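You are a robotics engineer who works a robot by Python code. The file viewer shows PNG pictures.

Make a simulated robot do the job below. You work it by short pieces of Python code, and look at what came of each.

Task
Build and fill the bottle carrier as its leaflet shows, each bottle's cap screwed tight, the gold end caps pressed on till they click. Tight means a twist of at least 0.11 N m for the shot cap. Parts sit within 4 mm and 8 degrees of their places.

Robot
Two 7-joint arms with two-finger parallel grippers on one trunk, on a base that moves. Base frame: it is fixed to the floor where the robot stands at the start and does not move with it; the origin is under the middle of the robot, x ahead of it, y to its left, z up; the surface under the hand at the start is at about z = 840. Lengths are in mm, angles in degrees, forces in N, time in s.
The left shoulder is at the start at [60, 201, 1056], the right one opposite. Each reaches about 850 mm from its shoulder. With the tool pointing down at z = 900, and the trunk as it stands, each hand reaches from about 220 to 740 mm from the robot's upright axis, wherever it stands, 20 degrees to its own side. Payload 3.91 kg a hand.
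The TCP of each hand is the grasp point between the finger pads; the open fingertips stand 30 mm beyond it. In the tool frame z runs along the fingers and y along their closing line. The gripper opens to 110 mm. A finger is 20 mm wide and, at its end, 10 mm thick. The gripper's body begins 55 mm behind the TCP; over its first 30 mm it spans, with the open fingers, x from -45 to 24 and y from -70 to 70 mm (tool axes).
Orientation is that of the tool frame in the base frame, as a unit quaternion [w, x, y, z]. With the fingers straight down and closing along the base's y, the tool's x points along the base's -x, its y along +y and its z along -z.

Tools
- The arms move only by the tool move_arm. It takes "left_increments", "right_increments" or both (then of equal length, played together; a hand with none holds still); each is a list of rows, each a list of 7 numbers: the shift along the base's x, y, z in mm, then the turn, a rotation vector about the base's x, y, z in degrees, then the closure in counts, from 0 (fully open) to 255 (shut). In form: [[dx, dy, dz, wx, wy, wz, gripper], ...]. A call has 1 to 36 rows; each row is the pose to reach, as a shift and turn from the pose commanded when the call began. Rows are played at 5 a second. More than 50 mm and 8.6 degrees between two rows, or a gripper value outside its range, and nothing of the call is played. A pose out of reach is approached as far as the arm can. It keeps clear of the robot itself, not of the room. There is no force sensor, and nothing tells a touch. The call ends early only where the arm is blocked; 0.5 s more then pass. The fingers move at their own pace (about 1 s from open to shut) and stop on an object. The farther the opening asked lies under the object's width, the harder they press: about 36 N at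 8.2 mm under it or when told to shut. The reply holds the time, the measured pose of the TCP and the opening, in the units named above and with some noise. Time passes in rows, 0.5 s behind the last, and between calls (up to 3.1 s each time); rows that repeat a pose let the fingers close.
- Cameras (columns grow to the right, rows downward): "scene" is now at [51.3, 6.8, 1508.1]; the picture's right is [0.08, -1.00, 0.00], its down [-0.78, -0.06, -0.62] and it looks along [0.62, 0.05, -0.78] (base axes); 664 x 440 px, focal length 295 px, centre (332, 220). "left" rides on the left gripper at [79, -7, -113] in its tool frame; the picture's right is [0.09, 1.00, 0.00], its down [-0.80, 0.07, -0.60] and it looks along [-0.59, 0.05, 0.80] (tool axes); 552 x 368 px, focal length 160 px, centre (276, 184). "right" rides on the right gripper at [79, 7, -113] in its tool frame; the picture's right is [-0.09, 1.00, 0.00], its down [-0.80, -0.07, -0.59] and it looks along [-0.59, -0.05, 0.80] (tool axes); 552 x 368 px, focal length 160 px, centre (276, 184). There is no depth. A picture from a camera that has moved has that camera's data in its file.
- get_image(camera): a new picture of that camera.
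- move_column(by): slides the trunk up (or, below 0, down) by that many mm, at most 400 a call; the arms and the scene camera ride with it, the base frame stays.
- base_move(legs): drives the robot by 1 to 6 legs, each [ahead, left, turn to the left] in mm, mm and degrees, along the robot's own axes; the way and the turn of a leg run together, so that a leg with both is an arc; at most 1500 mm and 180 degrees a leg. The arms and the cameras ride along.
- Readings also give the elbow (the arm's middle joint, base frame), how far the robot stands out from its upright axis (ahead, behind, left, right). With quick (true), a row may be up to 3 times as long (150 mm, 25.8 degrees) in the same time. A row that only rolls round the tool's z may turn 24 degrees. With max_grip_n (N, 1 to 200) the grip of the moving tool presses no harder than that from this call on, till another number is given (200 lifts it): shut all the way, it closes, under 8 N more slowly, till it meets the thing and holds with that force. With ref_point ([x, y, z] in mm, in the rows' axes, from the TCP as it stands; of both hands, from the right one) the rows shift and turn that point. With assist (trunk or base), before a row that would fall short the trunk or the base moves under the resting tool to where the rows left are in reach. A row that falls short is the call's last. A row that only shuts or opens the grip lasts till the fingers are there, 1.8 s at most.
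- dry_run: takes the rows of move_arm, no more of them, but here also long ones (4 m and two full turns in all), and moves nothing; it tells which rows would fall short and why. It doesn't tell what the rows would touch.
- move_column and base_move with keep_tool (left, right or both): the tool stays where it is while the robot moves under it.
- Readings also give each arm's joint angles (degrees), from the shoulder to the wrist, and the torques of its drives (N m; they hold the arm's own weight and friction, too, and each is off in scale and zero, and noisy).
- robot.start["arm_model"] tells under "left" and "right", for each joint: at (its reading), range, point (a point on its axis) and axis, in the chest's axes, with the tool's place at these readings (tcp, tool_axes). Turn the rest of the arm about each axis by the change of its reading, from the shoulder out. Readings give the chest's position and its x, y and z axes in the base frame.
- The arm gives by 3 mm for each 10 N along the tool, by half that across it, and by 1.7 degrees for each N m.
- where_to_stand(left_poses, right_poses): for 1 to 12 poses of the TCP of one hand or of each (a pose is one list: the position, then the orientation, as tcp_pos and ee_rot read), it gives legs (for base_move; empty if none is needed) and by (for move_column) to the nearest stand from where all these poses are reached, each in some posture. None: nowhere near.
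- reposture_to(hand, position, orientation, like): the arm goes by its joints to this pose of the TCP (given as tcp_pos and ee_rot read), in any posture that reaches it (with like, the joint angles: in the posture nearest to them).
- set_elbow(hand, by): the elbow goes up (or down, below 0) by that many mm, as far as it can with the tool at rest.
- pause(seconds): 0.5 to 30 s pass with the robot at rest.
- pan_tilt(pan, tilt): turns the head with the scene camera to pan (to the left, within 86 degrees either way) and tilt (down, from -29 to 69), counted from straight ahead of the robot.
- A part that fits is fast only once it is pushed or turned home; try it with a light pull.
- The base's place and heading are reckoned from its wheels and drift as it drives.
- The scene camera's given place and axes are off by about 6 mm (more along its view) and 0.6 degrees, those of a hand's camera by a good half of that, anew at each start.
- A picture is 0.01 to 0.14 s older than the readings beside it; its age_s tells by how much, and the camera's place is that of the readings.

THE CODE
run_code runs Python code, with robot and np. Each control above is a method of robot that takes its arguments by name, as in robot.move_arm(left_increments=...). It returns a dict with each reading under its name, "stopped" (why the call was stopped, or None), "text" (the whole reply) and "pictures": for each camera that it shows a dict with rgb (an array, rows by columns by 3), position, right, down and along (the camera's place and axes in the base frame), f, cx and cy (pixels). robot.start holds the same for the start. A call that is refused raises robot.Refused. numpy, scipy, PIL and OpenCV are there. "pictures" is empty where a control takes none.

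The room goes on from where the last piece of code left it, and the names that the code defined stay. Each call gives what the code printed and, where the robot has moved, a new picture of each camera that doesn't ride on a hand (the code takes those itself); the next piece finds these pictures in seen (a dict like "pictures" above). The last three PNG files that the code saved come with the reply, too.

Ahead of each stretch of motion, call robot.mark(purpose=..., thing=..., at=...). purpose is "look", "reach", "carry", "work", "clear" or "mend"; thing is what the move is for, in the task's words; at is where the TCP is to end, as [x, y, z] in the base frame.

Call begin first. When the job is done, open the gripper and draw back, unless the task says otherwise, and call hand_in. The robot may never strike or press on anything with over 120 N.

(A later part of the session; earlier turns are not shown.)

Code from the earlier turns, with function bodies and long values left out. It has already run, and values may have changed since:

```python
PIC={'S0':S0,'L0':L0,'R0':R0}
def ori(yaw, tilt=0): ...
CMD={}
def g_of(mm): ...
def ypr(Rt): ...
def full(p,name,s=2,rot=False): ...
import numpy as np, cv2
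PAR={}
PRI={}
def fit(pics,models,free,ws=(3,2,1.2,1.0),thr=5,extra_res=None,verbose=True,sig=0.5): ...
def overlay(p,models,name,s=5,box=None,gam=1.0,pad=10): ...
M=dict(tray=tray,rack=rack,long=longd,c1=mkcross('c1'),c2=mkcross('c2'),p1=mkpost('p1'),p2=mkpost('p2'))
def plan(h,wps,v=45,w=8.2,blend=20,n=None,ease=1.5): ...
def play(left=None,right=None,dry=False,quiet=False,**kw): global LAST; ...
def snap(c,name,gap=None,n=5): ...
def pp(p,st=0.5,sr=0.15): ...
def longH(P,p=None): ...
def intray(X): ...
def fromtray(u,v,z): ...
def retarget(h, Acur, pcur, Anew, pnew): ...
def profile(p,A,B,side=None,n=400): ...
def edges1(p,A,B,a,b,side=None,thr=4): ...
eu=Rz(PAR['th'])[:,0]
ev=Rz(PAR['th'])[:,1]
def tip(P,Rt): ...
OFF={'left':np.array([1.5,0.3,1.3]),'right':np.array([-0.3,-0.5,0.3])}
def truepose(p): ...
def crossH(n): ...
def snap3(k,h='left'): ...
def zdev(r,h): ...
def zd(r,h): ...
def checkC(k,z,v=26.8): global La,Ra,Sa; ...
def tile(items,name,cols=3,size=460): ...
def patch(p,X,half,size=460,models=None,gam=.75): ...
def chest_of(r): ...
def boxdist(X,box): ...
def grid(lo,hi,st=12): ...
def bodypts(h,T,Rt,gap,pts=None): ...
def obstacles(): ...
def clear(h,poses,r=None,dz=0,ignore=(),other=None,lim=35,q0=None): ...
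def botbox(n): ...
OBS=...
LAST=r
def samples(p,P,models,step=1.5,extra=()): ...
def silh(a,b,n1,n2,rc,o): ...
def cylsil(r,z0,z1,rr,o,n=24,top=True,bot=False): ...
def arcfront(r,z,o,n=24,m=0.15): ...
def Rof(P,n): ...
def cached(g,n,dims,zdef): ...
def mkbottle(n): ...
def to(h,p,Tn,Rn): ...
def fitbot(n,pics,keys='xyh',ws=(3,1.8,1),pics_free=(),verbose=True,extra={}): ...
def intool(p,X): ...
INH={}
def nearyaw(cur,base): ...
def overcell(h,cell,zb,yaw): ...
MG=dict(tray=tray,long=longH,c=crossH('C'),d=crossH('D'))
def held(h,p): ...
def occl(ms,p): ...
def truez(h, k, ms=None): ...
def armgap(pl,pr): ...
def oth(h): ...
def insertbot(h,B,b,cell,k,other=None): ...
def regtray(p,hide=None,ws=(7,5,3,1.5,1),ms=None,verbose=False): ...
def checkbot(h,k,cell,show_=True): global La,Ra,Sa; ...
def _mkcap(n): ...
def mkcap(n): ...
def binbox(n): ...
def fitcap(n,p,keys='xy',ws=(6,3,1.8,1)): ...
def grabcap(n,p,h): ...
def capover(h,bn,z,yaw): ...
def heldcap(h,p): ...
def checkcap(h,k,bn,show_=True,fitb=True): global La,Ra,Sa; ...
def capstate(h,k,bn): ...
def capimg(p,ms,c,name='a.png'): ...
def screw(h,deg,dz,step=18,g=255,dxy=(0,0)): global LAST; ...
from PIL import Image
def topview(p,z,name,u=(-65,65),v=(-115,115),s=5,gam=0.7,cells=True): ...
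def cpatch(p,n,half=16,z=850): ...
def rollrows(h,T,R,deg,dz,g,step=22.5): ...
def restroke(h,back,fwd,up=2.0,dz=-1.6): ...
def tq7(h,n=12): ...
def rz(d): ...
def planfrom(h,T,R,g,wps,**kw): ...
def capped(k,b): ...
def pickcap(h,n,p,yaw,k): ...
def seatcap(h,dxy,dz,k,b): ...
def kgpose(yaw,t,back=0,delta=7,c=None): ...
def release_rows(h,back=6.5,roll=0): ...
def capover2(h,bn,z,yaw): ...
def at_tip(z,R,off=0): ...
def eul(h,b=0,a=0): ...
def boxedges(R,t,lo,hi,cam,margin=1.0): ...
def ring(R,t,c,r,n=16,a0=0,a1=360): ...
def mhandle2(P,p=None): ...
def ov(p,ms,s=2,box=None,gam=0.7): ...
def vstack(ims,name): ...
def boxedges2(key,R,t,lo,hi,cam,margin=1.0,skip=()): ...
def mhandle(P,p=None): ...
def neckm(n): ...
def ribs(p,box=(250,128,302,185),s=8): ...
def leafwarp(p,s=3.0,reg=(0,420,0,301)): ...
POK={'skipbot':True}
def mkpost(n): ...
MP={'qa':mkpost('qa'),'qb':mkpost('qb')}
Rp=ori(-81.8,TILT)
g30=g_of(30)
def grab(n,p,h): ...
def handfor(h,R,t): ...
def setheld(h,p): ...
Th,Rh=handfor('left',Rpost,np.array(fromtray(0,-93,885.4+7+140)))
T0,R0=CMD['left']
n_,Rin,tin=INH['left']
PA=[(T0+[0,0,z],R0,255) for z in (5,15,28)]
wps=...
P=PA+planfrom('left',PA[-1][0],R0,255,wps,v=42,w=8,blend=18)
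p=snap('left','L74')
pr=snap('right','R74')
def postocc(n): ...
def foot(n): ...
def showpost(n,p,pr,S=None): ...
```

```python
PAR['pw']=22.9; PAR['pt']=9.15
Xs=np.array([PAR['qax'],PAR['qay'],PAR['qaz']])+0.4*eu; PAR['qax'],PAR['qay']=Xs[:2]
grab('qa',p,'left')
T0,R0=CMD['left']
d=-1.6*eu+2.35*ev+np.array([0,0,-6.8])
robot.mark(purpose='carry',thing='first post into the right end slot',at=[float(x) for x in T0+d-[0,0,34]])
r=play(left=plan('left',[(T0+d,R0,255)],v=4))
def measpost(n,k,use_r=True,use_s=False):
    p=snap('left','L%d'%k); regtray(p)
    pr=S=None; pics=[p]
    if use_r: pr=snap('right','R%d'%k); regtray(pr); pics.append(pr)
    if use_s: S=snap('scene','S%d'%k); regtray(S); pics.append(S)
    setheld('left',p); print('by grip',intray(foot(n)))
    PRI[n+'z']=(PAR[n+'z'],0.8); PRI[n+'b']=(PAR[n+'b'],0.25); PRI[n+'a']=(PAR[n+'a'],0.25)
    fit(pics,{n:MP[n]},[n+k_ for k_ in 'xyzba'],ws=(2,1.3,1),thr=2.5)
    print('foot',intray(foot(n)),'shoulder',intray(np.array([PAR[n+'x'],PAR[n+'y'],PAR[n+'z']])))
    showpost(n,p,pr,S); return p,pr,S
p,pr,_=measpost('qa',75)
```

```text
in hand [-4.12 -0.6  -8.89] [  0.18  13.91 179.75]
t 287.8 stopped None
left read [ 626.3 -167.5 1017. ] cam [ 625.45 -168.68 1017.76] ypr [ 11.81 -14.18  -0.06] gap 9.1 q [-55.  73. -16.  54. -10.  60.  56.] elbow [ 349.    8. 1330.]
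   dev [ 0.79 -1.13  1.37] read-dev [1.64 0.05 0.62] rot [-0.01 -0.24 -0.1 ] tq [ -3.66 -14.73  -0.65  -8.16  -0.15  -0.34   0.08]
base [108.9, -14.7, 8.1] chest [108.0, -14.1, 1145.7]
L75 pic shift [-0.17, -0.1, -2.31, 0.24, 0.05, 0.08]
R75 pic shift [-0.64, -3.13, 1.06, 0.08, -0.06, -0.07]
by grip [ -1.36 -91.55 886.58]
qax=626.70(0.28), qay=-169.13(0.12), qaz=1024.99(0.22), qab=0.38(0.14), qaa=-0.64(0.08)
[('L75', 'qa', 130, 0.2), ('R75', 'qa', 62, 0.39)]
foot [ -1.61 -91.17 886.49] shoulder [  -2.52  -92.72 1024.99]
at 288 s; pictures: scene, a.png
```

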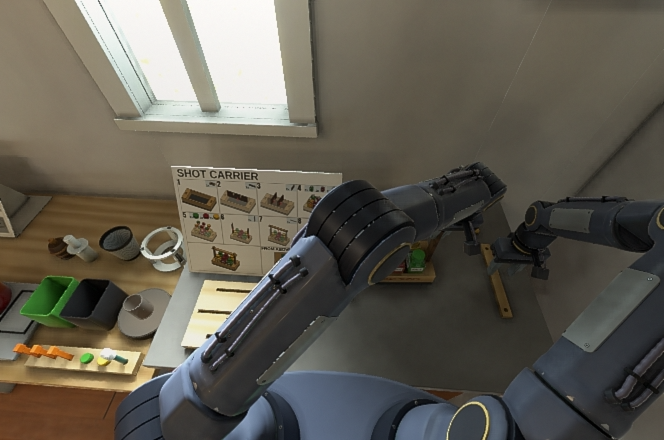

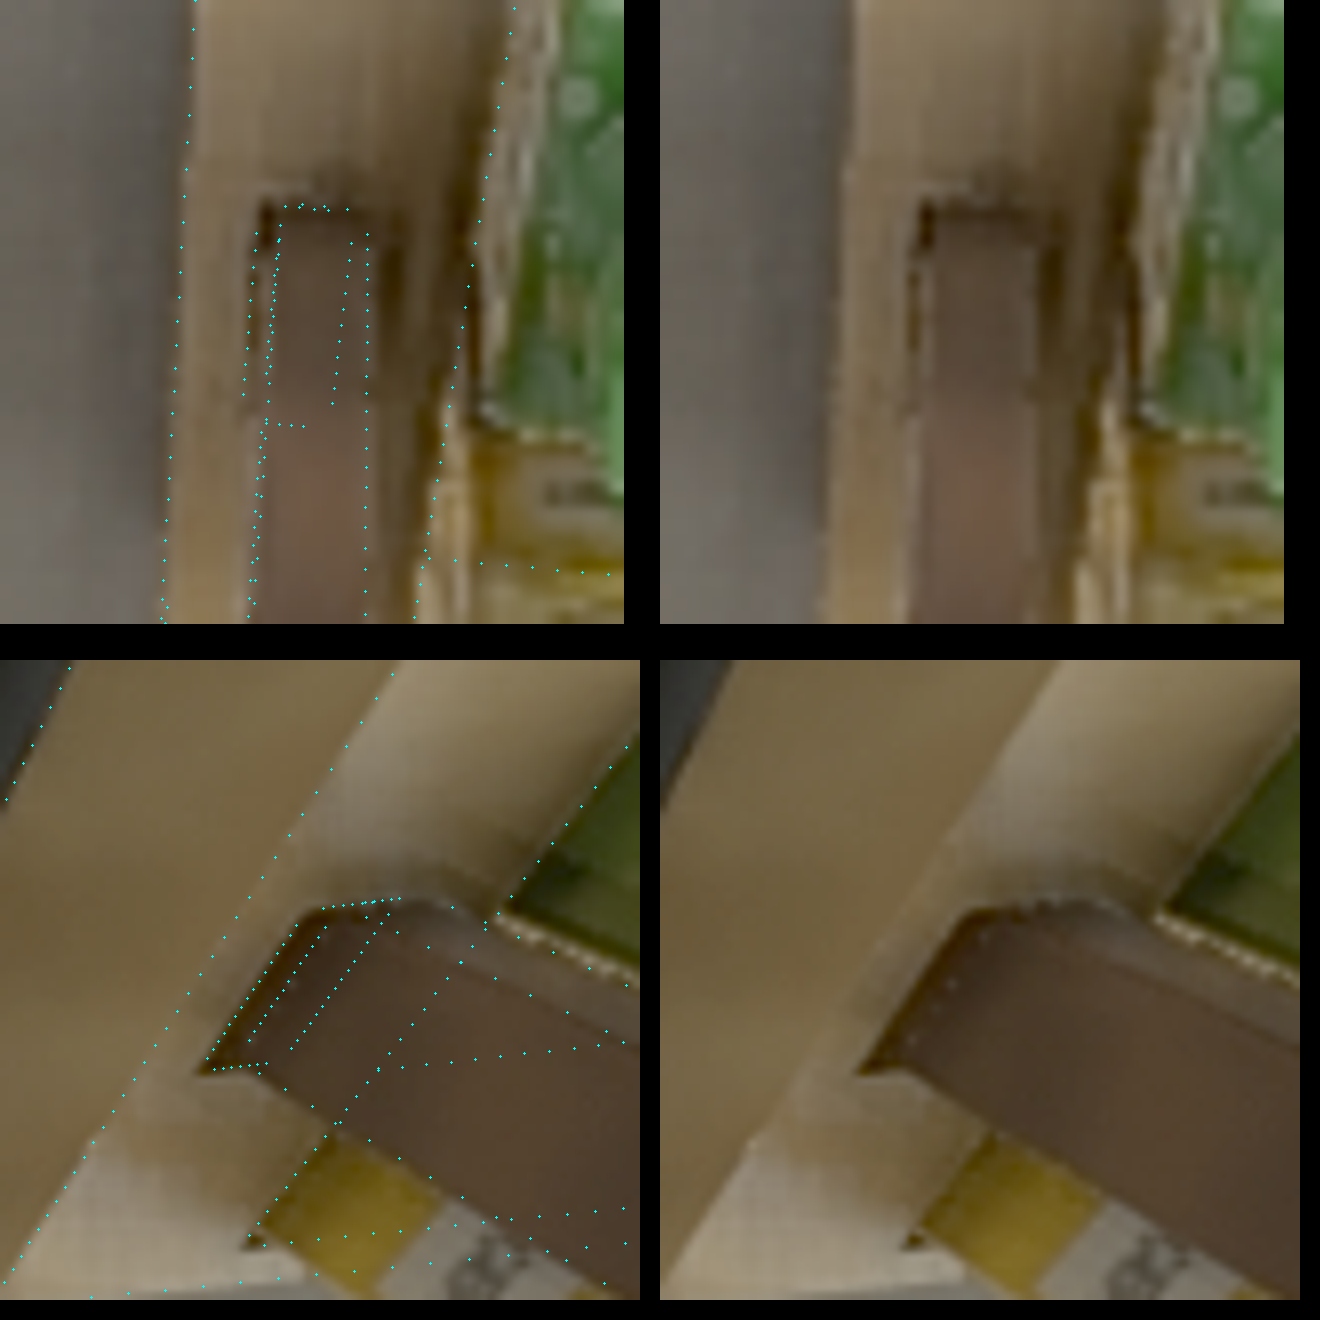

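```python
T0,R0=CMD['left']
d=1.1*eu-1.6*ev+np.array([0,0,-0.2])
r=play(left=[(T0+d,R0,255)])
p,pr,_=measpost('qa',76)
```

```text
t 288.4 stopped None
left read [ 628.2 -167.  1018.1] cam [ 627.02 -167.61 1018.23] ypr [ 11.73 -14.    -0.08] gap 9.1 q [-55.  73. -16.  54. -10.  60.  56.] elbow [ 350.    9. 1329.]
   dev [0.96 1.28 2.05] read-dev [2.14 1.89 1.92] rot [-0.06 -0.07 -0.18] tq [ -3.33 -14.08  -0.37  -8.59  -0.09  -0.27   0.03]
base [108.9, -14.7, 8.1] chest [108.0, -14.1, 1145.7]
L76 pic shift [1.24, -0.27, -1.52, -0.15, 0.45, 0.2]
R76 pic shift [-0.76, -3.71, 1.12, 0.18, -0.04, -0.09]
by grip [  0.27 -91.99 887.82]
qax=630.07(0.28), qay=-168.08(0.13), qaz=1025.76(0.24), qab=-0.55(0.14), qaa=-0.27(0.08)
[('L76', 'qa', 130, 0.24), ('R76', 'qa', 60, 0.47)]
foot [ -0.34 -91.72 887.26] shoulder [   0.99  -92.38 1025.76]
at 288 s; pictures: scene, a.png
```

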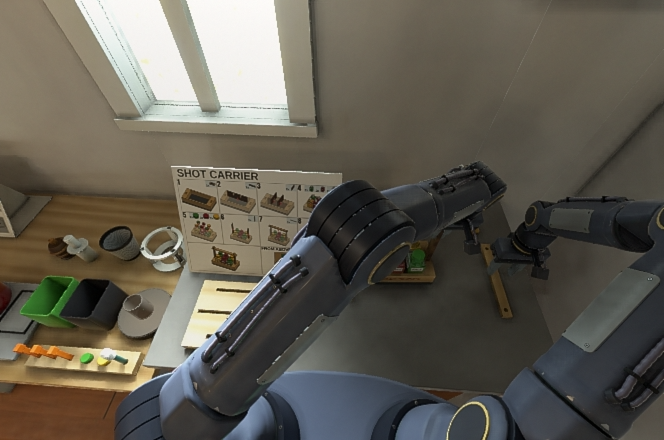

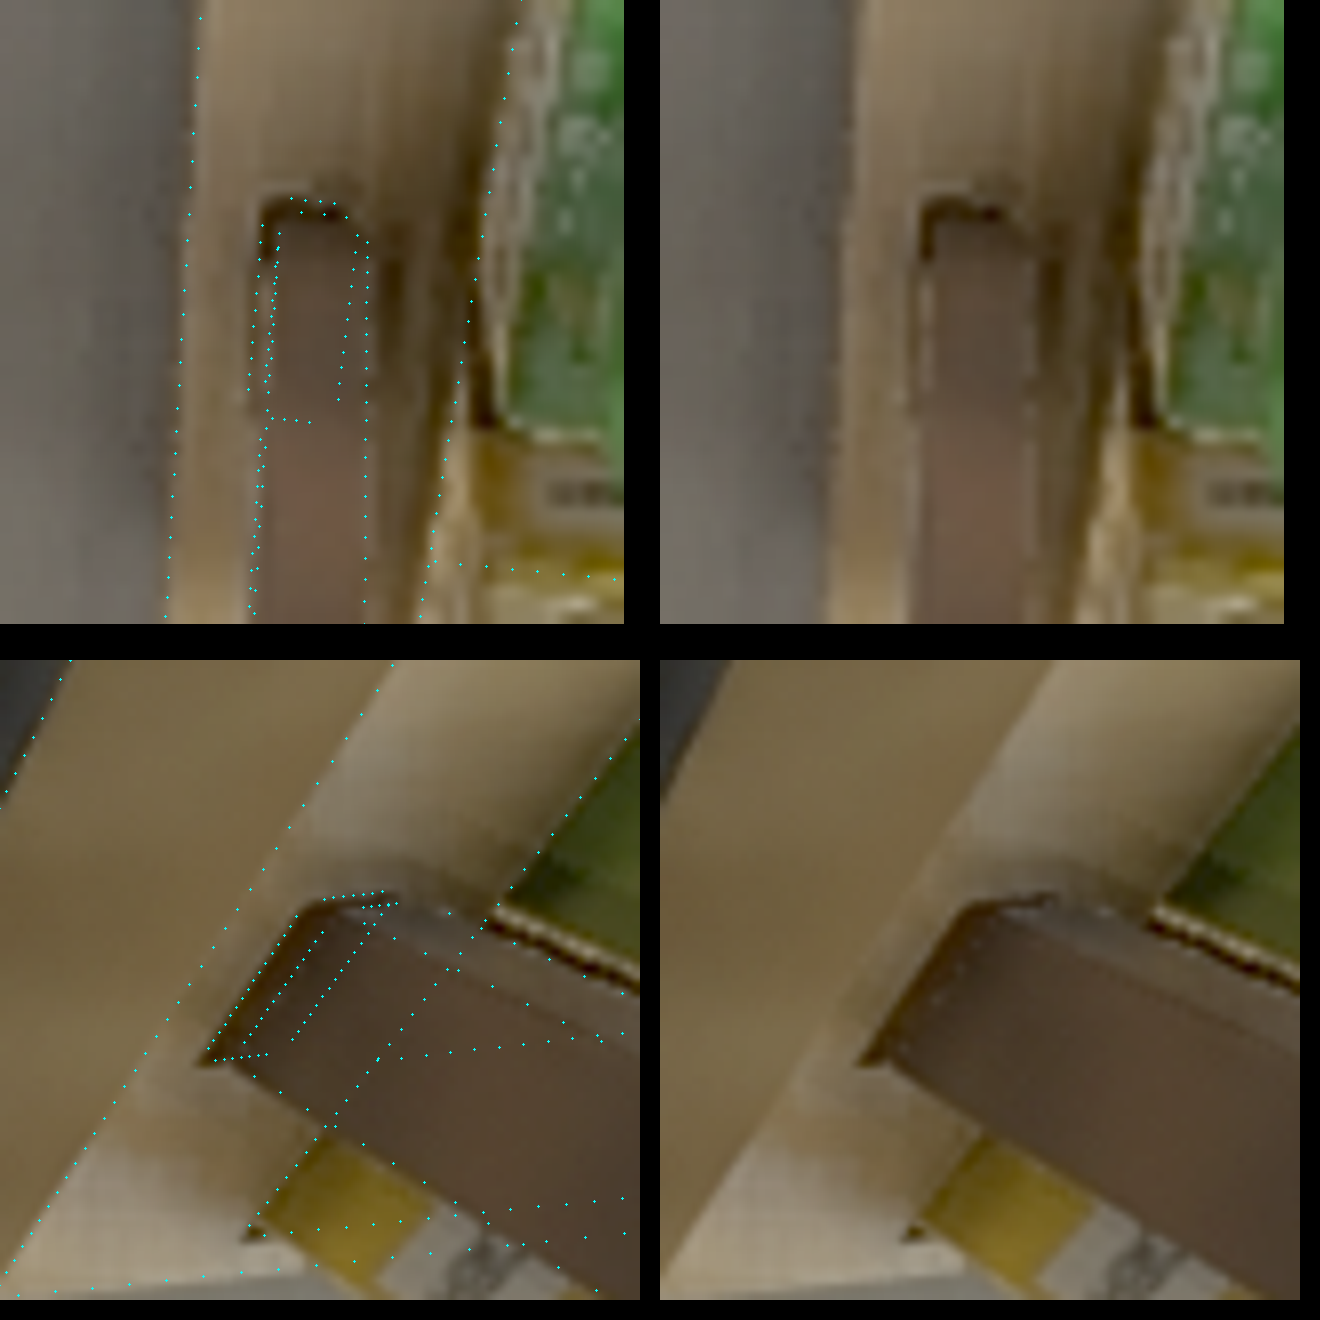

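```python
T0,R0=CMD['left']
d=0.1*eu-1.3*ev
r=play(left=[(T0+d+[0,0,0.2],R0,255),(T0+d+[0,0,-1],R0,255),(T0+d+[0,0,-3.5],R0,255),(T0+d+[0,0,-6],R0,255)])
p,pr,_=measpost('qa',77)
```

```text
t 289.5 stopped None
left read [ 628.  -168.2 1011.3] cam [ 628.29 -168.87 1011.05] ypr [ 11.68 -14.06   0.02] gap 9.1 q [-55.  74. -16.  54. -10.  60.  56.] elbow [ 350.    6. 1324.]
   dev [1.87 1.27 0.87] read-dev [1.58 1.95 1.12] rot [ 0.05 -0.11 -0.2 ] tq [ -3.64 -14.18  -0.19  -8.64   0.06  -0.43   0.  ]
base [108.9, -14.6, 8.1] chest [108.0, -14.0, 1145.7]
L77 pic shift [0.08, -0.41, -0.62, -0.08, 0.38, 0.25]
R77 pic shift [-0.81, -3.61, 1.13, 0.14, -0.09, -0.1]
by grip [  0.42 -93.04 881.55]
qax=629.86(0.27), qay=-169.54(0.13), qaz=1020.12(0.25), qab=0.00(0.14), qaa=-0.33(0.08)
[('L77', 'qa', 129, 0.23), ('R77', 'qa', 66, 0.28)]
foot [  0.49 -92.96 881.62] shoulder [   0.48  -93.75 1020.12]
at 290 s; pictures: scene, a.png
```

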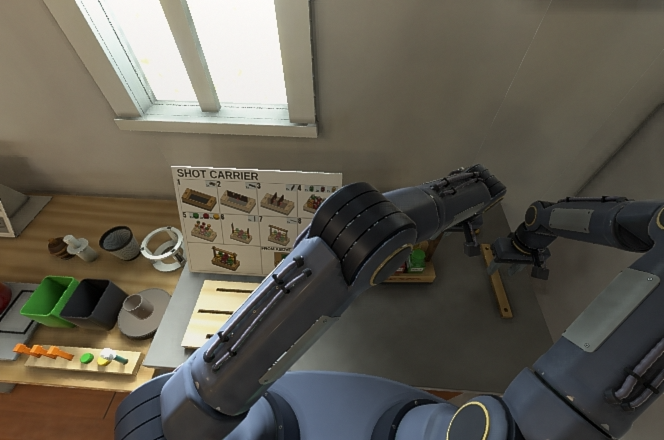

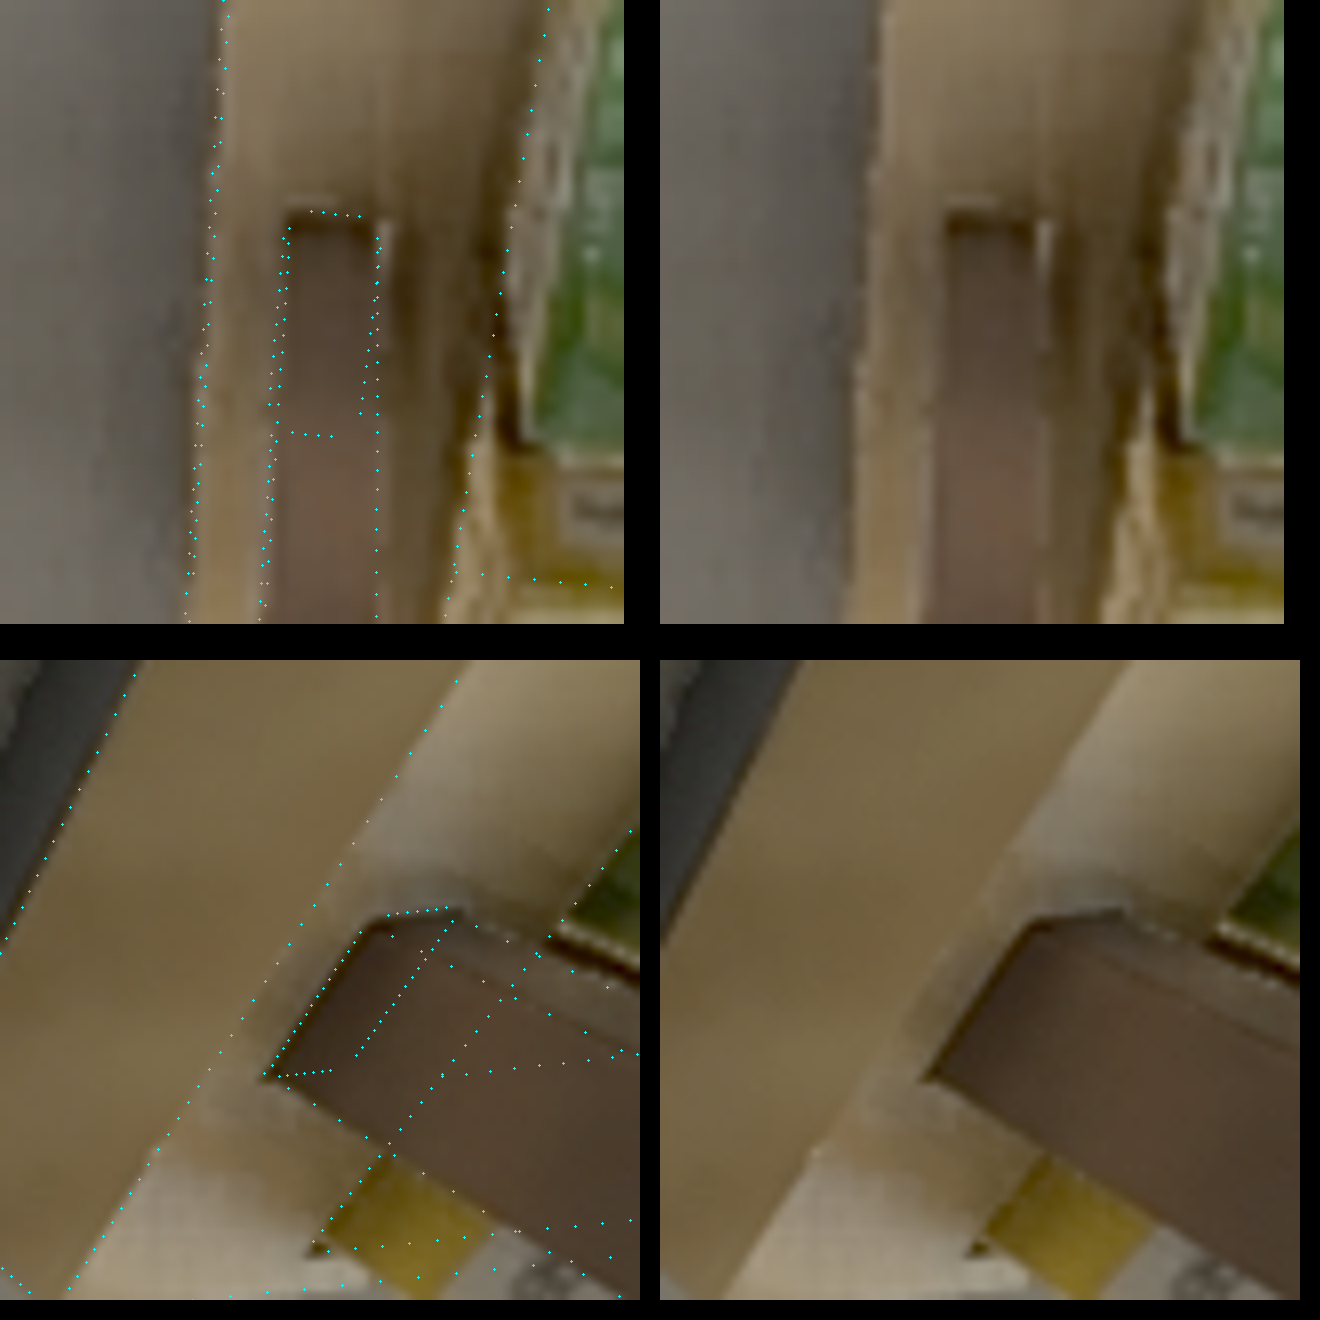

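```python
T0,R0=CMD['left']
r=play(left=plan('left',[(T0+[0,0,-23],R0,255)],v=7))
dz=r['left_tcp_pos'][2]-CMD['left'][0][2]; print('dz',dz)
if dz<3.2:
    robot.mark(purpose='work',thing='press the first post home',at=[float(x) for x in T0+[0,0,-30]])
    r=play(left=plan('left',[(T0+[0,0,-34],R0,255)],v=3.5))
    print('dz',r['left_tcp_pos'][2]-CMD['left'][0][2])
p=snap('left','L78'); regtray(p); setheld('left',p); print(intray(foot('qa')),PAR['qaz'])
```

```text
t 290.8 stopped None
left read [ 627.1 -169.9  988.5] cam [ 628.36 -170.77  988.09] ypr [ 11.6  -14.21   0.49] gap 9.1 q [-55.  76. -16.  54. -10.  58.  57.] elbow [ 356.   -1. 1315.]
   dev [ 1.94 -0.62  0.9 ] read-dev [0.68 0.25 1.32] rot [ 0.53 -0.16 -0.17] tq [ -4.04 -14.15   0.42  -8.42   0.35  -1.13   0.12]
base [108.9, -14.6, 8.1] chest [107.9, -13.7, 1145.7]
dz 1.315045461122054
t 292.1 stopped None
left read [ 628.  -168.4  981. ] cam [ 628.14 -169.92  980.52] ypr [ 11.58 -14.09   0.13] gap 9.1 q [-55.  77. -16.  54. -10.  57.  57.] elbow [ 355.    1. 1316.]
   dev [1.71 0.22 4.34] read-dev [1.58 1.75 4.82] rot [ 0.16 -0.11 -0.28] tq [ -3.74 -11.26   0.25  -5.05   0.35  -0.96   0.12]
base [108.9, -14.7, 8.1] chest [106.3, -13.7, 1145.9]
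dz 4.815045461122054
L78 pic shift [0.66, 0.23, -0.42, -0.09, 0.71, 0.22]
[  0.1  -93.16 851.21] 989.7038107211674
at 292 s; pictures: scene
```

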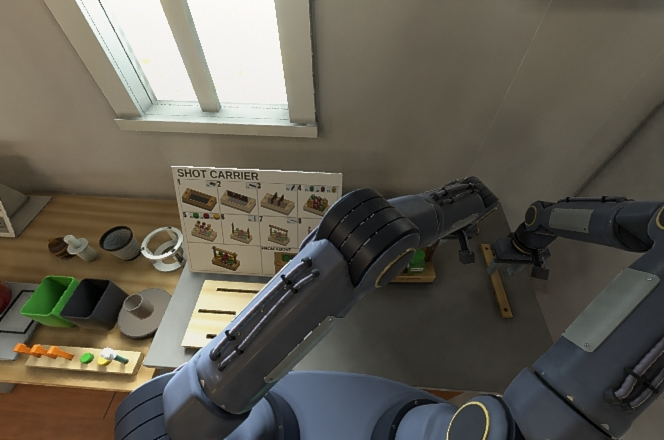

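```python
T0,R0=CMD['left']
r=play(left=plan('left',[(T0+[0,0,-6],R0,255)],v=3.0))
p=snap('left','L79'); regtray(p); setheld('left',p); print(intray(foot('qa')),PAR['qaz'])
Image.fromarray(np.hstack([ribs(PIC[k],box=(255,95,305,200),s=8) for k in ('L77','L78','L79')])).save('a.png')
```

```text
t 293.0 stopped None
left read [ 627.9 -168.6  980.9] cam [ 628.1  -170.11  980.51] ypr [ 11.58 -14.19   0.12] gap 9.1 q [-55.  77. -16.  54. -10.  57.  57.] elbow [ 357.   -2. 1312.]
   dev [ 1.67  0.04 10.32] read-dev [ 1.48  1.55 10.72] rot [ 0.18 -0.21 -0.28] tq [-2.61 -7.22  1.05 -2.28  0.69 -1.06  0.16]
base [108.9, -14.6, 8.1] chest [106.8, -13.1, 1147.0]
L79 pic shift [0.77, 1.32, 1.52, -0.84, 0.99, 0.07]
[ -0.38 -93.84 853.13] 991.618829580161
at 293 s; pictures: scene, a.png
```

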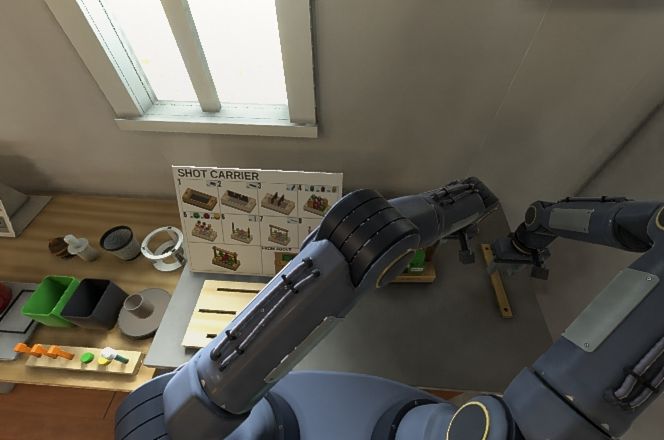

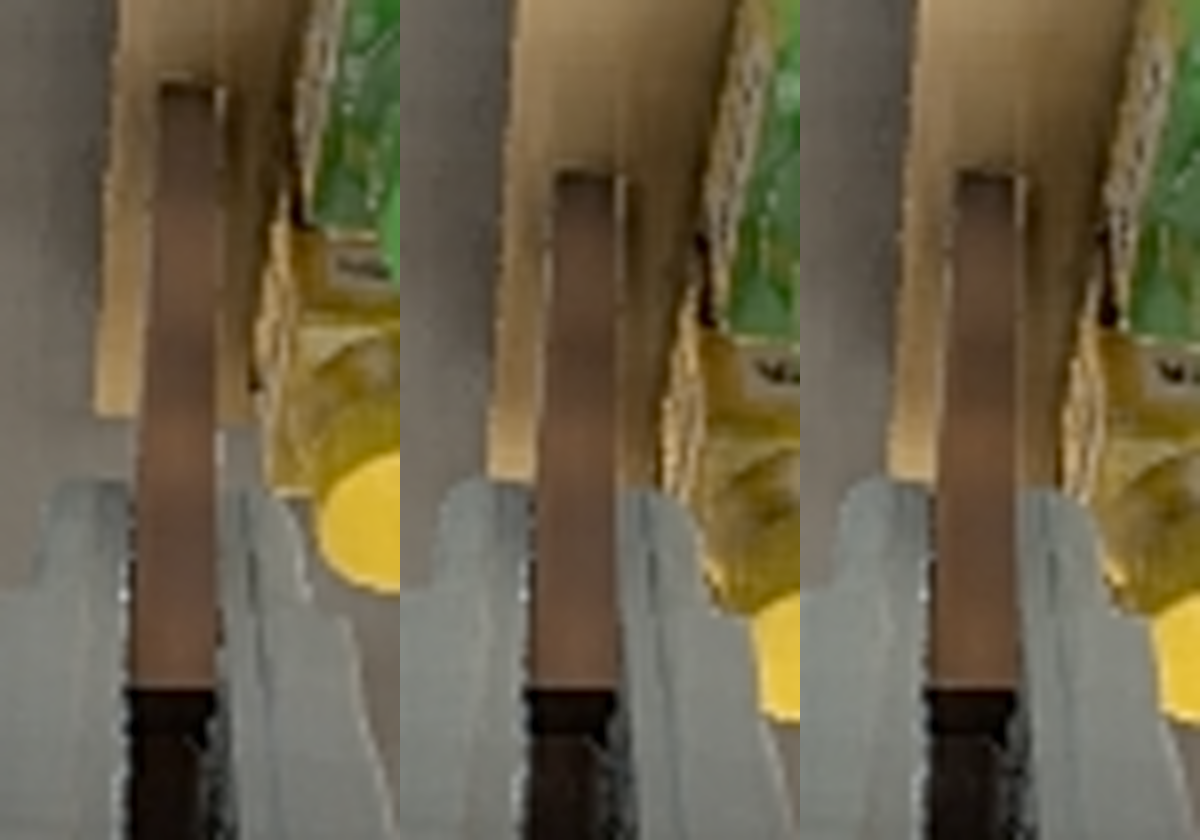

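```python
T0,R0=CMD['left']
robot.mark(purpose='work',thing='light pull on the first post',at=[float(x) for x in T0+[0,0,10]])
r=play(left=plan('left',[(T0+[0,0,12.8],R0,255)],v=5))
p=snap('left','L80'); pr=snap('right','R80')
Image.fromarray(np.hstack([ribs(PIC[k],box=(255,95,305,200),s=8) for k in ('L78','L79','L80')])).save('a.png')
Image.fromarray(np.hstack([ribs(PIC[k],box=(400,90,552,230),s=4) for k in ('R77','R80')])).save('b.png')
```

```text
t 294.1 stopped None
left read [ 628.  -168.5  981.1] cam [ 628.17 -169.93  980.76] ypr [ 11.6  -14.11   0.12] gap 9.1 q [-55.  76. -16.  54. -10.  57.  57.] elbow [ 353.   -2. 1314.]
   dev [ 1.75  0.22 -2.22] read-dev [ 1.58  1.65 -1.88] rot [ 0.15 -0.14 -0.27] tq [ -4.42 -15.3    0.19  -8.65   0.13  -0.66   0.07]
base [108.9, -14.7, 8.1] chest [108.2, -14.6, 1146.1]
at 294 s; pictures: scene, a.png, b.png
```

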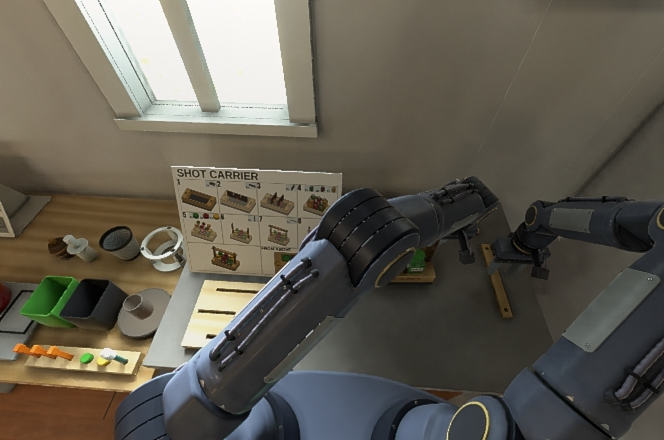

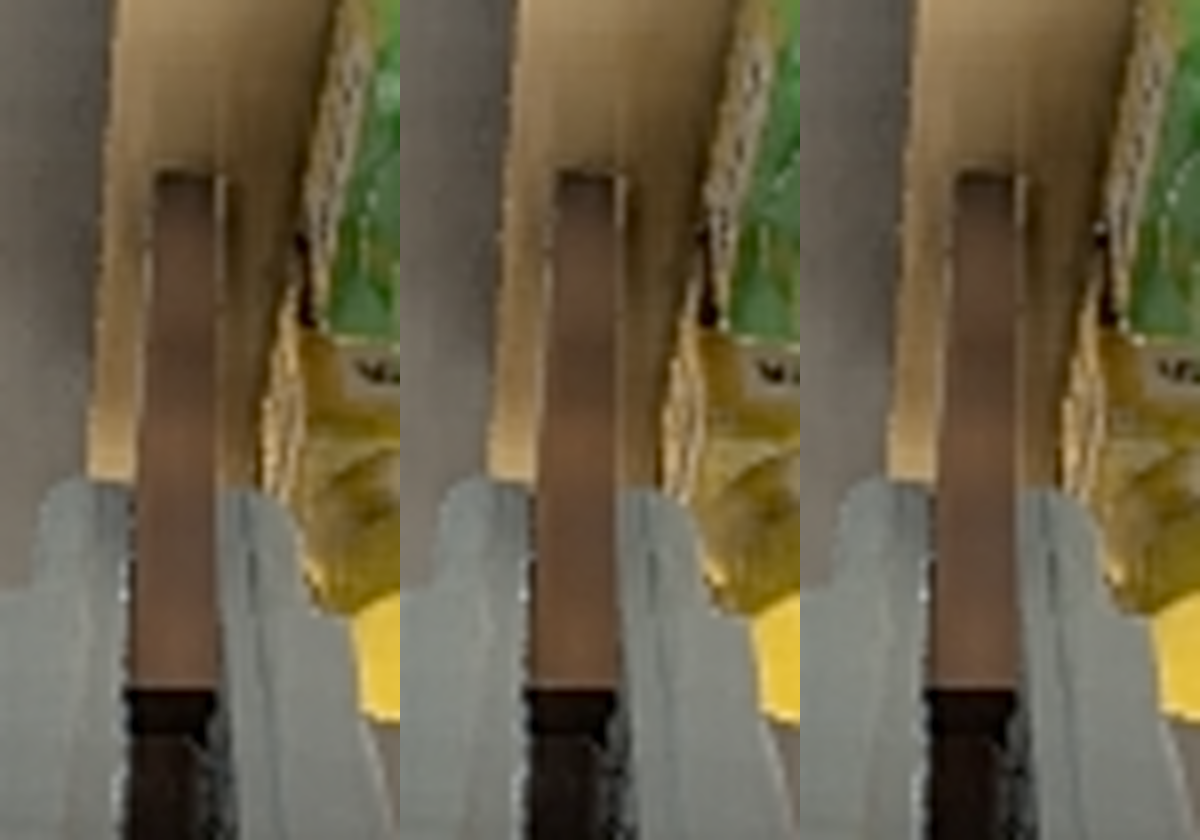

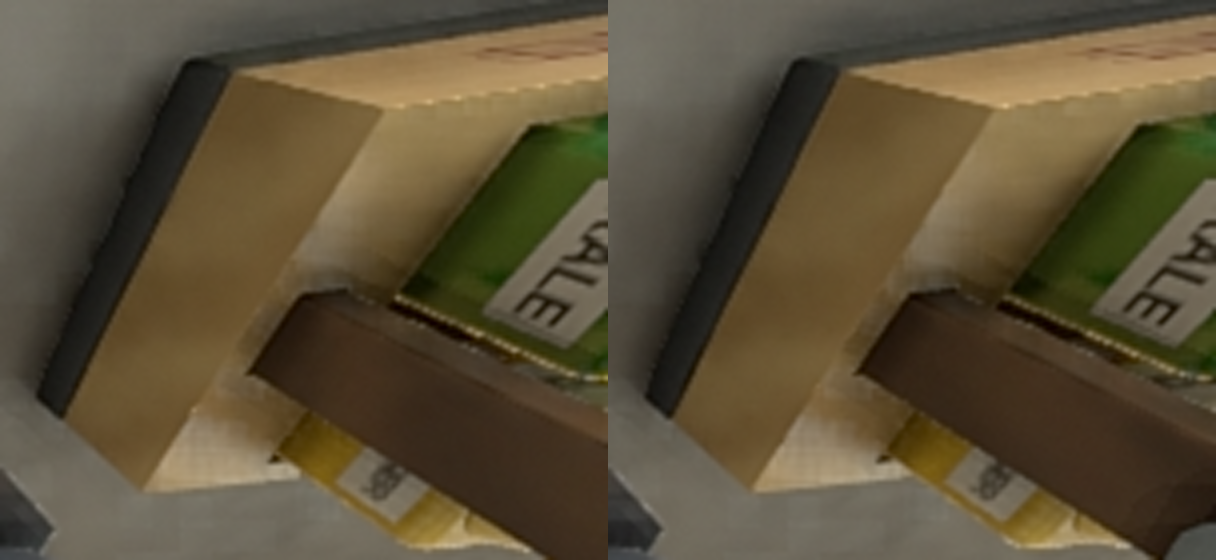

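```python
regtray(p); setheld('left',p); print(intray(foot('qa')),PAR['qaz'])
POST={'qa':MP['qa']}; INH.pop('left',None); POK['qaL']=104
OBS['qa']=(eul(11.72),np.array(fromtray(0,-93,0.)),(-12,-5,840),(12,5,1013))
T0,R0=CMD['left']; T1=T0+[0,0,-2.8]
g22=g_of(22)
P0=[(T1,R0,255),(T1,R0,g22)]+[(T1+[0,0,z],R0,g22) for z in (10,32,56)]
Tg=np.array([PAR['qbx'],PAR['qby'],972.]); Tabove=Tg+[0,0,71]
wps=[(T1+[-6,3,80],R0,g22),(np.array([560,-90,1068.]),ori(-2,14),g30),(np.array([400,150,1068.]),ori(-66,14),g30),(Tabove-OFF['left'],Rp,g30)]
P=planfrom('left',P0[-1][0],R0,g22,wps,v=42,w=8,blend=22)
for x in P: print(np.round(x[0],1),np.round(ypr(x[1]),1),round(x[2]))
q=clear('left',P0+P,other='right',lim=50)
robot.mark(purpose='clear',thing='first post',at=[float(x) for x in P0[-1][0]])
r=play(left=P0,quiet=True)
robot.mark(purpose='reach',thing='second post',at=[float(x) for x in Tabove])
r=play(left=P)
p=snap('left','L81'); S=snap('scene','S81')
fit([p],{'rack':M['rack']},pp(p,1.0,0.2),ws=(3,2,1.2),thr=5)
fit([S],{'rack':M['rack']},pp(S,1.0,0.1),ws=(2,1.2),thr=5)
PAR['qbz']=981.5; PRI['qbz']=(981.5,0.7)
fit([p,S,PIC['S72']],{'qb':MP['qb']},['qbx','qby','qbz','qba','qbb'],ws=(2.5,1.5,1),thr=5)
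a=overlay(p,{'qb':MP['qb']},None,s=9,box=(255,80,300,200),gam=0.9); b=overlay(S,{'qb':MP['qb']},None,s=12,box=(200,295,285,355),gam=0.8)
Image.fromarray(np.hstack([a,np.pad(b,((0,a.shape[0]-b.shape[0]),(4,0),(0,0)))])).save('a.png')
print(intool(p,np.array([PAR['qbx'],PAR['qby'],PAR['qbz']])))
```

```text
L80 pic shift [0.9, 1.32, 1.11, -0.8, 0.97, 0.09]
[ -0.27 -93.64 852.98] 991.4696093624096
[ 623.  -168.3 1049.4] [ 11.9 -13.9  -0. ] 204
[ 601.  -142.3 1062.7] [  7.4 -14.   -0. ] 198
[ 575.5 -109.8 1066. ] [  1.6 -14.   -0. ] 190
[ 551.4  -77.  1068. ] [ -5.5 -14.   -0. ] 185
[ 531.5  -47.3 1068. ] [-13.4 -14.   -0. ] 185
[ 511.8  -17.7 1068. ] [-21.3 -14.   -0. ] 185
[ 492.1   11.8 1068. ] [-29.2 -14.   -0. ] 185
[ 472.4   41.4 1068. ] [-37. -14.  -0.] 185
[ 452.7   70.9 1068. ] [-44.9 -14.    0. ] 185
[ 433.   100.5 1068. ] [-52.8 -14.    0. ] 185
[ 413.3  130.1 1068. ] [-60.7 -14.   -0. ] 185
[ 389.6  161.3 1064.1] [-68.3 -14.    0. ] 185
[ 362.5  191.  1054.3] [-74.3 -14.   -0. ] 185
[ 337.6  218.2 1045.3] [-79.8 -14.    0. ] 185
[ 328.6  228.  1042. ] [-81.8 -14.   -0. ] 185
left 20 rows; ik err 0.0 min elbow 52.0 J7 -89.0 57.0 end [ -7.  -3. -13. 140. -10.  42. -89.] {'body-qa': (21, 1), 'fing-p1': (10, 19), 'fing-bg1': (30, 1), 'fing-by1': (31, 1), 'fing-by1n': (9, 1), 'fing-bg1n': (9, 1), 'fing-qa': (0, 0)}
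t 299.4 stopped None
left read [ 330.   230.7 1041.5] cam [ 329.36  229.32 1040.54] ypr [-81.75 -14.23  -0.09] gap 30.1 q [ -1.  -2.  -7. 140.  -9.  42. -90.] elbow [ 104.  311. 1465.]
   dev [ 0.8   1.27 -1.46] read-dev [ 1.44  2.65 -0.5 ] rot [-0.24  0.06  0.03] tq [-1.28 -3.47  1.38 -5.14  0.14  0.    0.04]
base [108.9, -14.7, 8.1] chest [107.4, -11.9, 1146.7]
L81_0=0.69(0.50), L81_1=-0.37(0.64), L81_2=-1.75(0.44), L81_3=-0.18(0.14), L81_4=-0.01(0.15), L81_5=0.07(0.10)
[('L81', 'rack', 99, 0.11)]
S81_0=0.19(0.80), S81_1=0.18(0.78), S81_2=-0.49(0.80), S81_3=0.00(0.06), S81_4=0.01(0.06), S81_5=-0.01(0.07)
[('S81', 'rack', 110, 0.1)]
qbx=330.19(0.12), qby=229.48(0.26), qbz=981.42(0.44), qba=0.08(0.10), qbb=0.64(0.25)
[('L81', 'qb', 122, 0.2), ('S81', 'qb', 45, 0.14), ('S72', 'qb', 59, 0.16)]
[14.77  0.31 55.44]
at 299 s; pictures: scene, a.png
```

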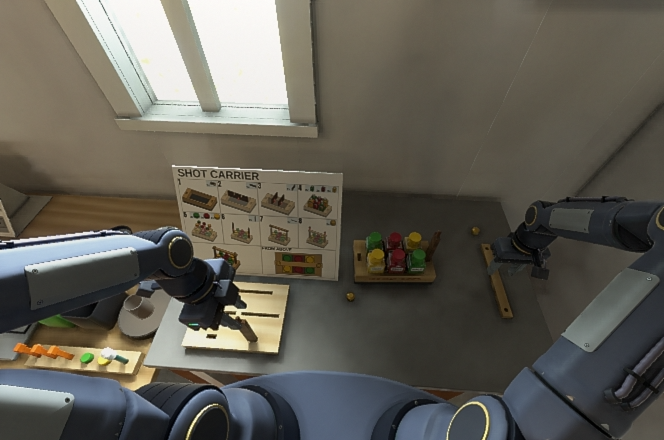

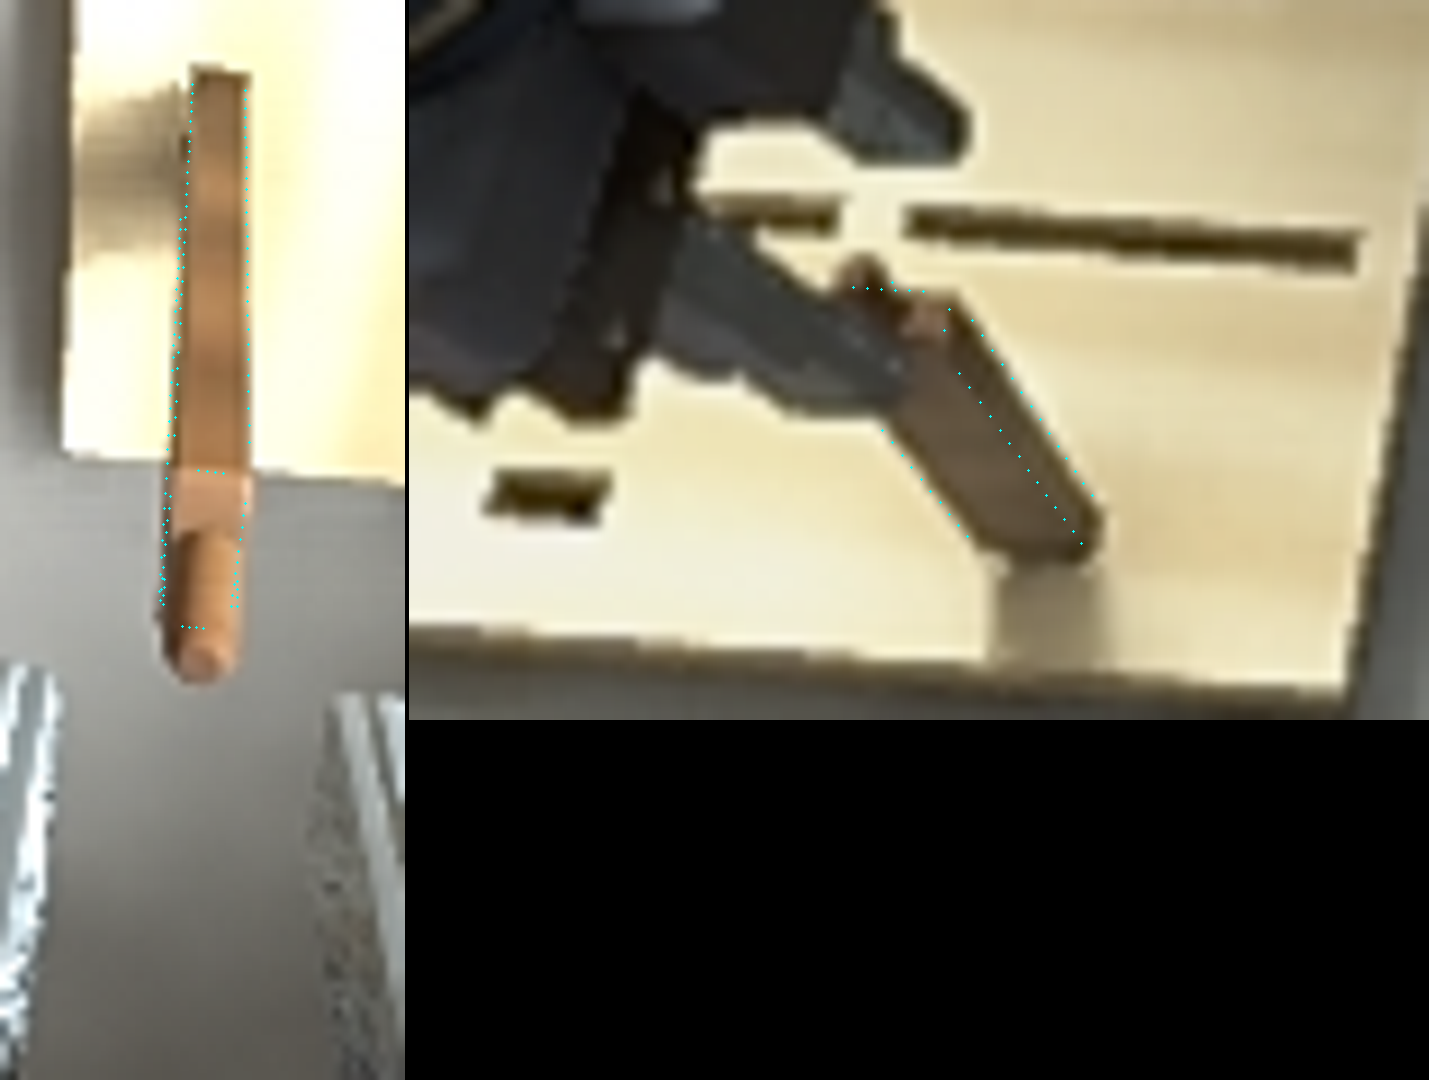

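```python
Tg=np.array([PAR['qbx'],PAR['qby']-0.3,972.])
Tc,Rc=to('left',p,Tg,Rp); print(Tc,ypr(Rc))
robot.mark(purpose='reach',thing='second post',at=[float(x) for x in Tg])
P=plan('left',[(Tc,Rc,g22)],v=22)+[(Tc,Rc,255)]
r=play(left=P)
p=snap('left','L82')
fit([p],{'rack':M['rack']},pp(p,1.0,0.2),ws=(3,2,1.2),thr=5)
fit([p],{'qb':MP['qb']},['qbx','qby'],ws=(2,1.2,1),thr=5)
PAR['qbb']=0.3; PAR['qbh']=98.22
grab('qb',p,'left')
overlay(p,{'qb':MP['qb']},'a.png',s=8,box=(250,95,305,200),gam=0.9)
assert 8<LAST['left_finger_gap']<10.5
Th,Rh=handfor('left',eul(191.72),np.array(fromtray(0,93,885.4+6+138.5)))
print(Th,ypr(Rh))
T0,R0=CMD['left']; OBS.pop('p1',None)
PA=[(T0+[0,0,z],R0,255) for z in (5,15,28)]
wps=[(T0+[4,-3,44],R0,255),(np.array([400,160,1030.]),ori(-52,14),255),(np.array(fromtray(-70,101,1030.)),ori(6,14),255),(Th-OFF['left'],Rh,255)]
P=PA+planfrom('left',PA[-1][0],R0,255,wps,v=36,w=8.2,blend=18)
n_,Rin,tin=INH['left']
for x in P: 
    b=x[0]+x[1]@(tin+Rin@np.array([0,0,-138.5])); print(np.round(ypr(x[1]),1),'bottom',np.round(b,1),'tray',np.round(intray(b)[:2],1))
q=clear('left',P,other='right',lim=50)
```

```text
[328.69 228.26 975.2 ] [-81.93 -13.59   0.11]
t 302.3 stopped None
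left read [329.4 228.4 975.7] cam [329.49 226.02 974.55] ypr [-82.04 -13.57  -0.15] gap 9.0 q [  2.  12. -10. 144. -10.  24. -93.] elbow [ 191.  321. 1458.]
   dev [ 0.8  -2.24 -0.66] read-dev [0.71 0.14 0.5 ] rot [-0.01  0.25 -0.18] tq [-1.96 -4.63  0.87 -2.4   0.07 -0.22  0.01]
base [108.9, -14.7, 8.1] chest [107.5, -11.9, 1146.7]
L82_0=0.90(0.35), L82_1=1.17(0.55), L82_2=-0.60(0.39), L82_3=-0.03(0.13), L82_4=-0.12(0.15), L82_5=0.12(0.09)
[('L82', 'rack', 99, 0.11)]
qbx=329.66(0.10), qby=228.89(0.31)
[('L82', 'qb', 108, 0.25)]
in hand [-0.03 -0.49 -7.68] [  -0.19   13.32 -180.  ]
[ 593.03   14.06 1022.42] [ 11.53 -13.32   0.05]
[-81.9 -13.6   0.1] bottom [328.2 229.3 849.2] tray [-213.9  358.1]
[-81.9 -13.6   0.1] bottom [328.2 229.3 859.2] tray [-213.9  358.1]
[-81.9 -13.6   0.1] bottom [328.2 229.3 872.2] tray [-213.9  358.1]
[-81.6 -13.6   0.1] bottom [331.5 226.6 882.5] tray [-211.1  354.8]
[-74.5 -13.7   0.1] bottom [348.8 209.8 890.9] tray [-197.6  334.8]
[-66.7 -13.8   0.1] bottom [366.3 192.5 893.7] tray [-184.   314.2]
[-58.9 -13.9   0. ] bottom [383.8 175.1 896.5] tray [-170.4  293.7]
[-51.1 -14.    0. ] bottom [401.1 157.  898.6] tray [-157.2  272.5]
[-43.3 -14.   -0. ] bottom [417.6 136.8 899. ] tray [-145.1  249.4]
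[-35.6 -14.   -0. ] bottom [433.9 116.2 899. ] tray [-133.3  225.8]
[-27.8 -14.   -0. ] bottom [450.2  95.6 899. ] tray [-121.5  202.3]
[-20. -14.   0.] bottom [466.5  75.  899. ] tray [-109.7  178.9]
[-12.2 -14.    0. ] bottom [482.9  54.4 899. ] tray [-97.9 155.4]
[ -4.4 -14.    0. ] bottom [499.2  33.8 899. ] tray [-86.1 131.9]
[  3.3 -14.   -0. ] bottom [516.8  13.7 898.8] tray [-73.  108.6]
[  8.2 -13.7   0. ] bottom [548.6   8.8 895.5] tray [-42.8  97.4]
[ 10.6 -13.4   0. ] bottom [578.9  11.7 891.8] tray [-12.6  94. ]
[ 11.5 -13.3   0. ] bottom [589.9  12.7 890.4] tray [-1.6 92.8]
left 18 rows; ik err 0.0 min elbow 91.0 J7 -92.0 42.0 end [-52.  52. -26.  91.  -7.  41.  41.] {'fing-leaf': (47, 17), 'fing-bg2n': (48, 17), 'fing-by2n': (47, 17)}
at 302 s; pictures: scene, a.png
```

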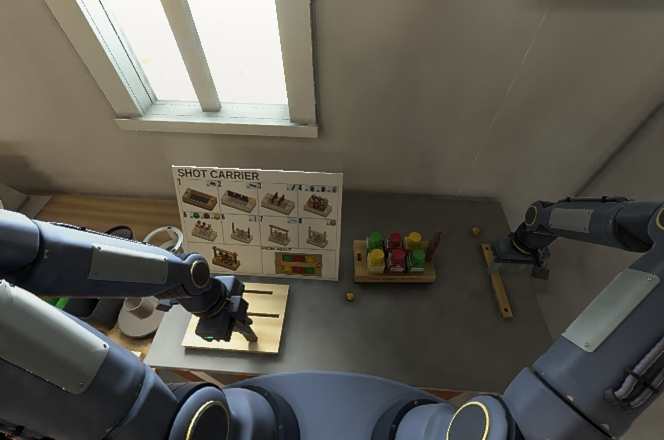

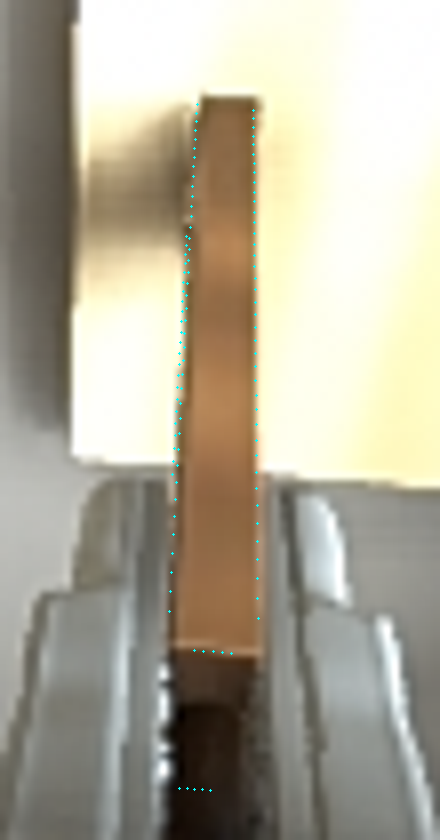

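```python
robot.mark(purpose='carry',thing='second post to the left end slot',at=[float(x) for x in Th])
r=play(left=P)
POK['qbL']=None
p,_,S=measpost('qb',83,use_r=False,use_s=False)
S=snap('scene','S83'); full(S,'b.png',2)
```

```text
t 306.4 stopped None
left read [ 590.4   14.5 1020.3] cam [ 591.45   14.8  1021.47] ypr [ 10.94 -13.57   0.09] gap 9.0 q [-50.  51. -24.  92. -10.  41.  43.] elbow [ 321.  103. 1416.]
   dev [-0.08  1.24  0.05] read-dev [-1.13  0.94 -1.12] rot [ 0.09 -0.24 -0.58] tq [ -3.73 -10.73  -0.65  -6.6   -0.13  -0.43   0.09]
base [108.9, -14.7, 8.1] chest [108.7, -13.2, 1145.9]
L83 pic shift [1.38, 1.54, -3.98, -1.02, 0.83, 0.1]
by grip [ -1.5   93.47 886.51]
qbx=591.16(0.60), qby=15.86(0.18), qbz=1024.83(0.63), qbb=-0.88(0.19), qba=0.78(0.08)
[('L83', 'qb', 138, 0.2)]
foot [ -1.86  93.75 886.35] shoulder [   0.27   95.63 1024.83]
at 306 s; pictures: scene, a.png, b.png
```

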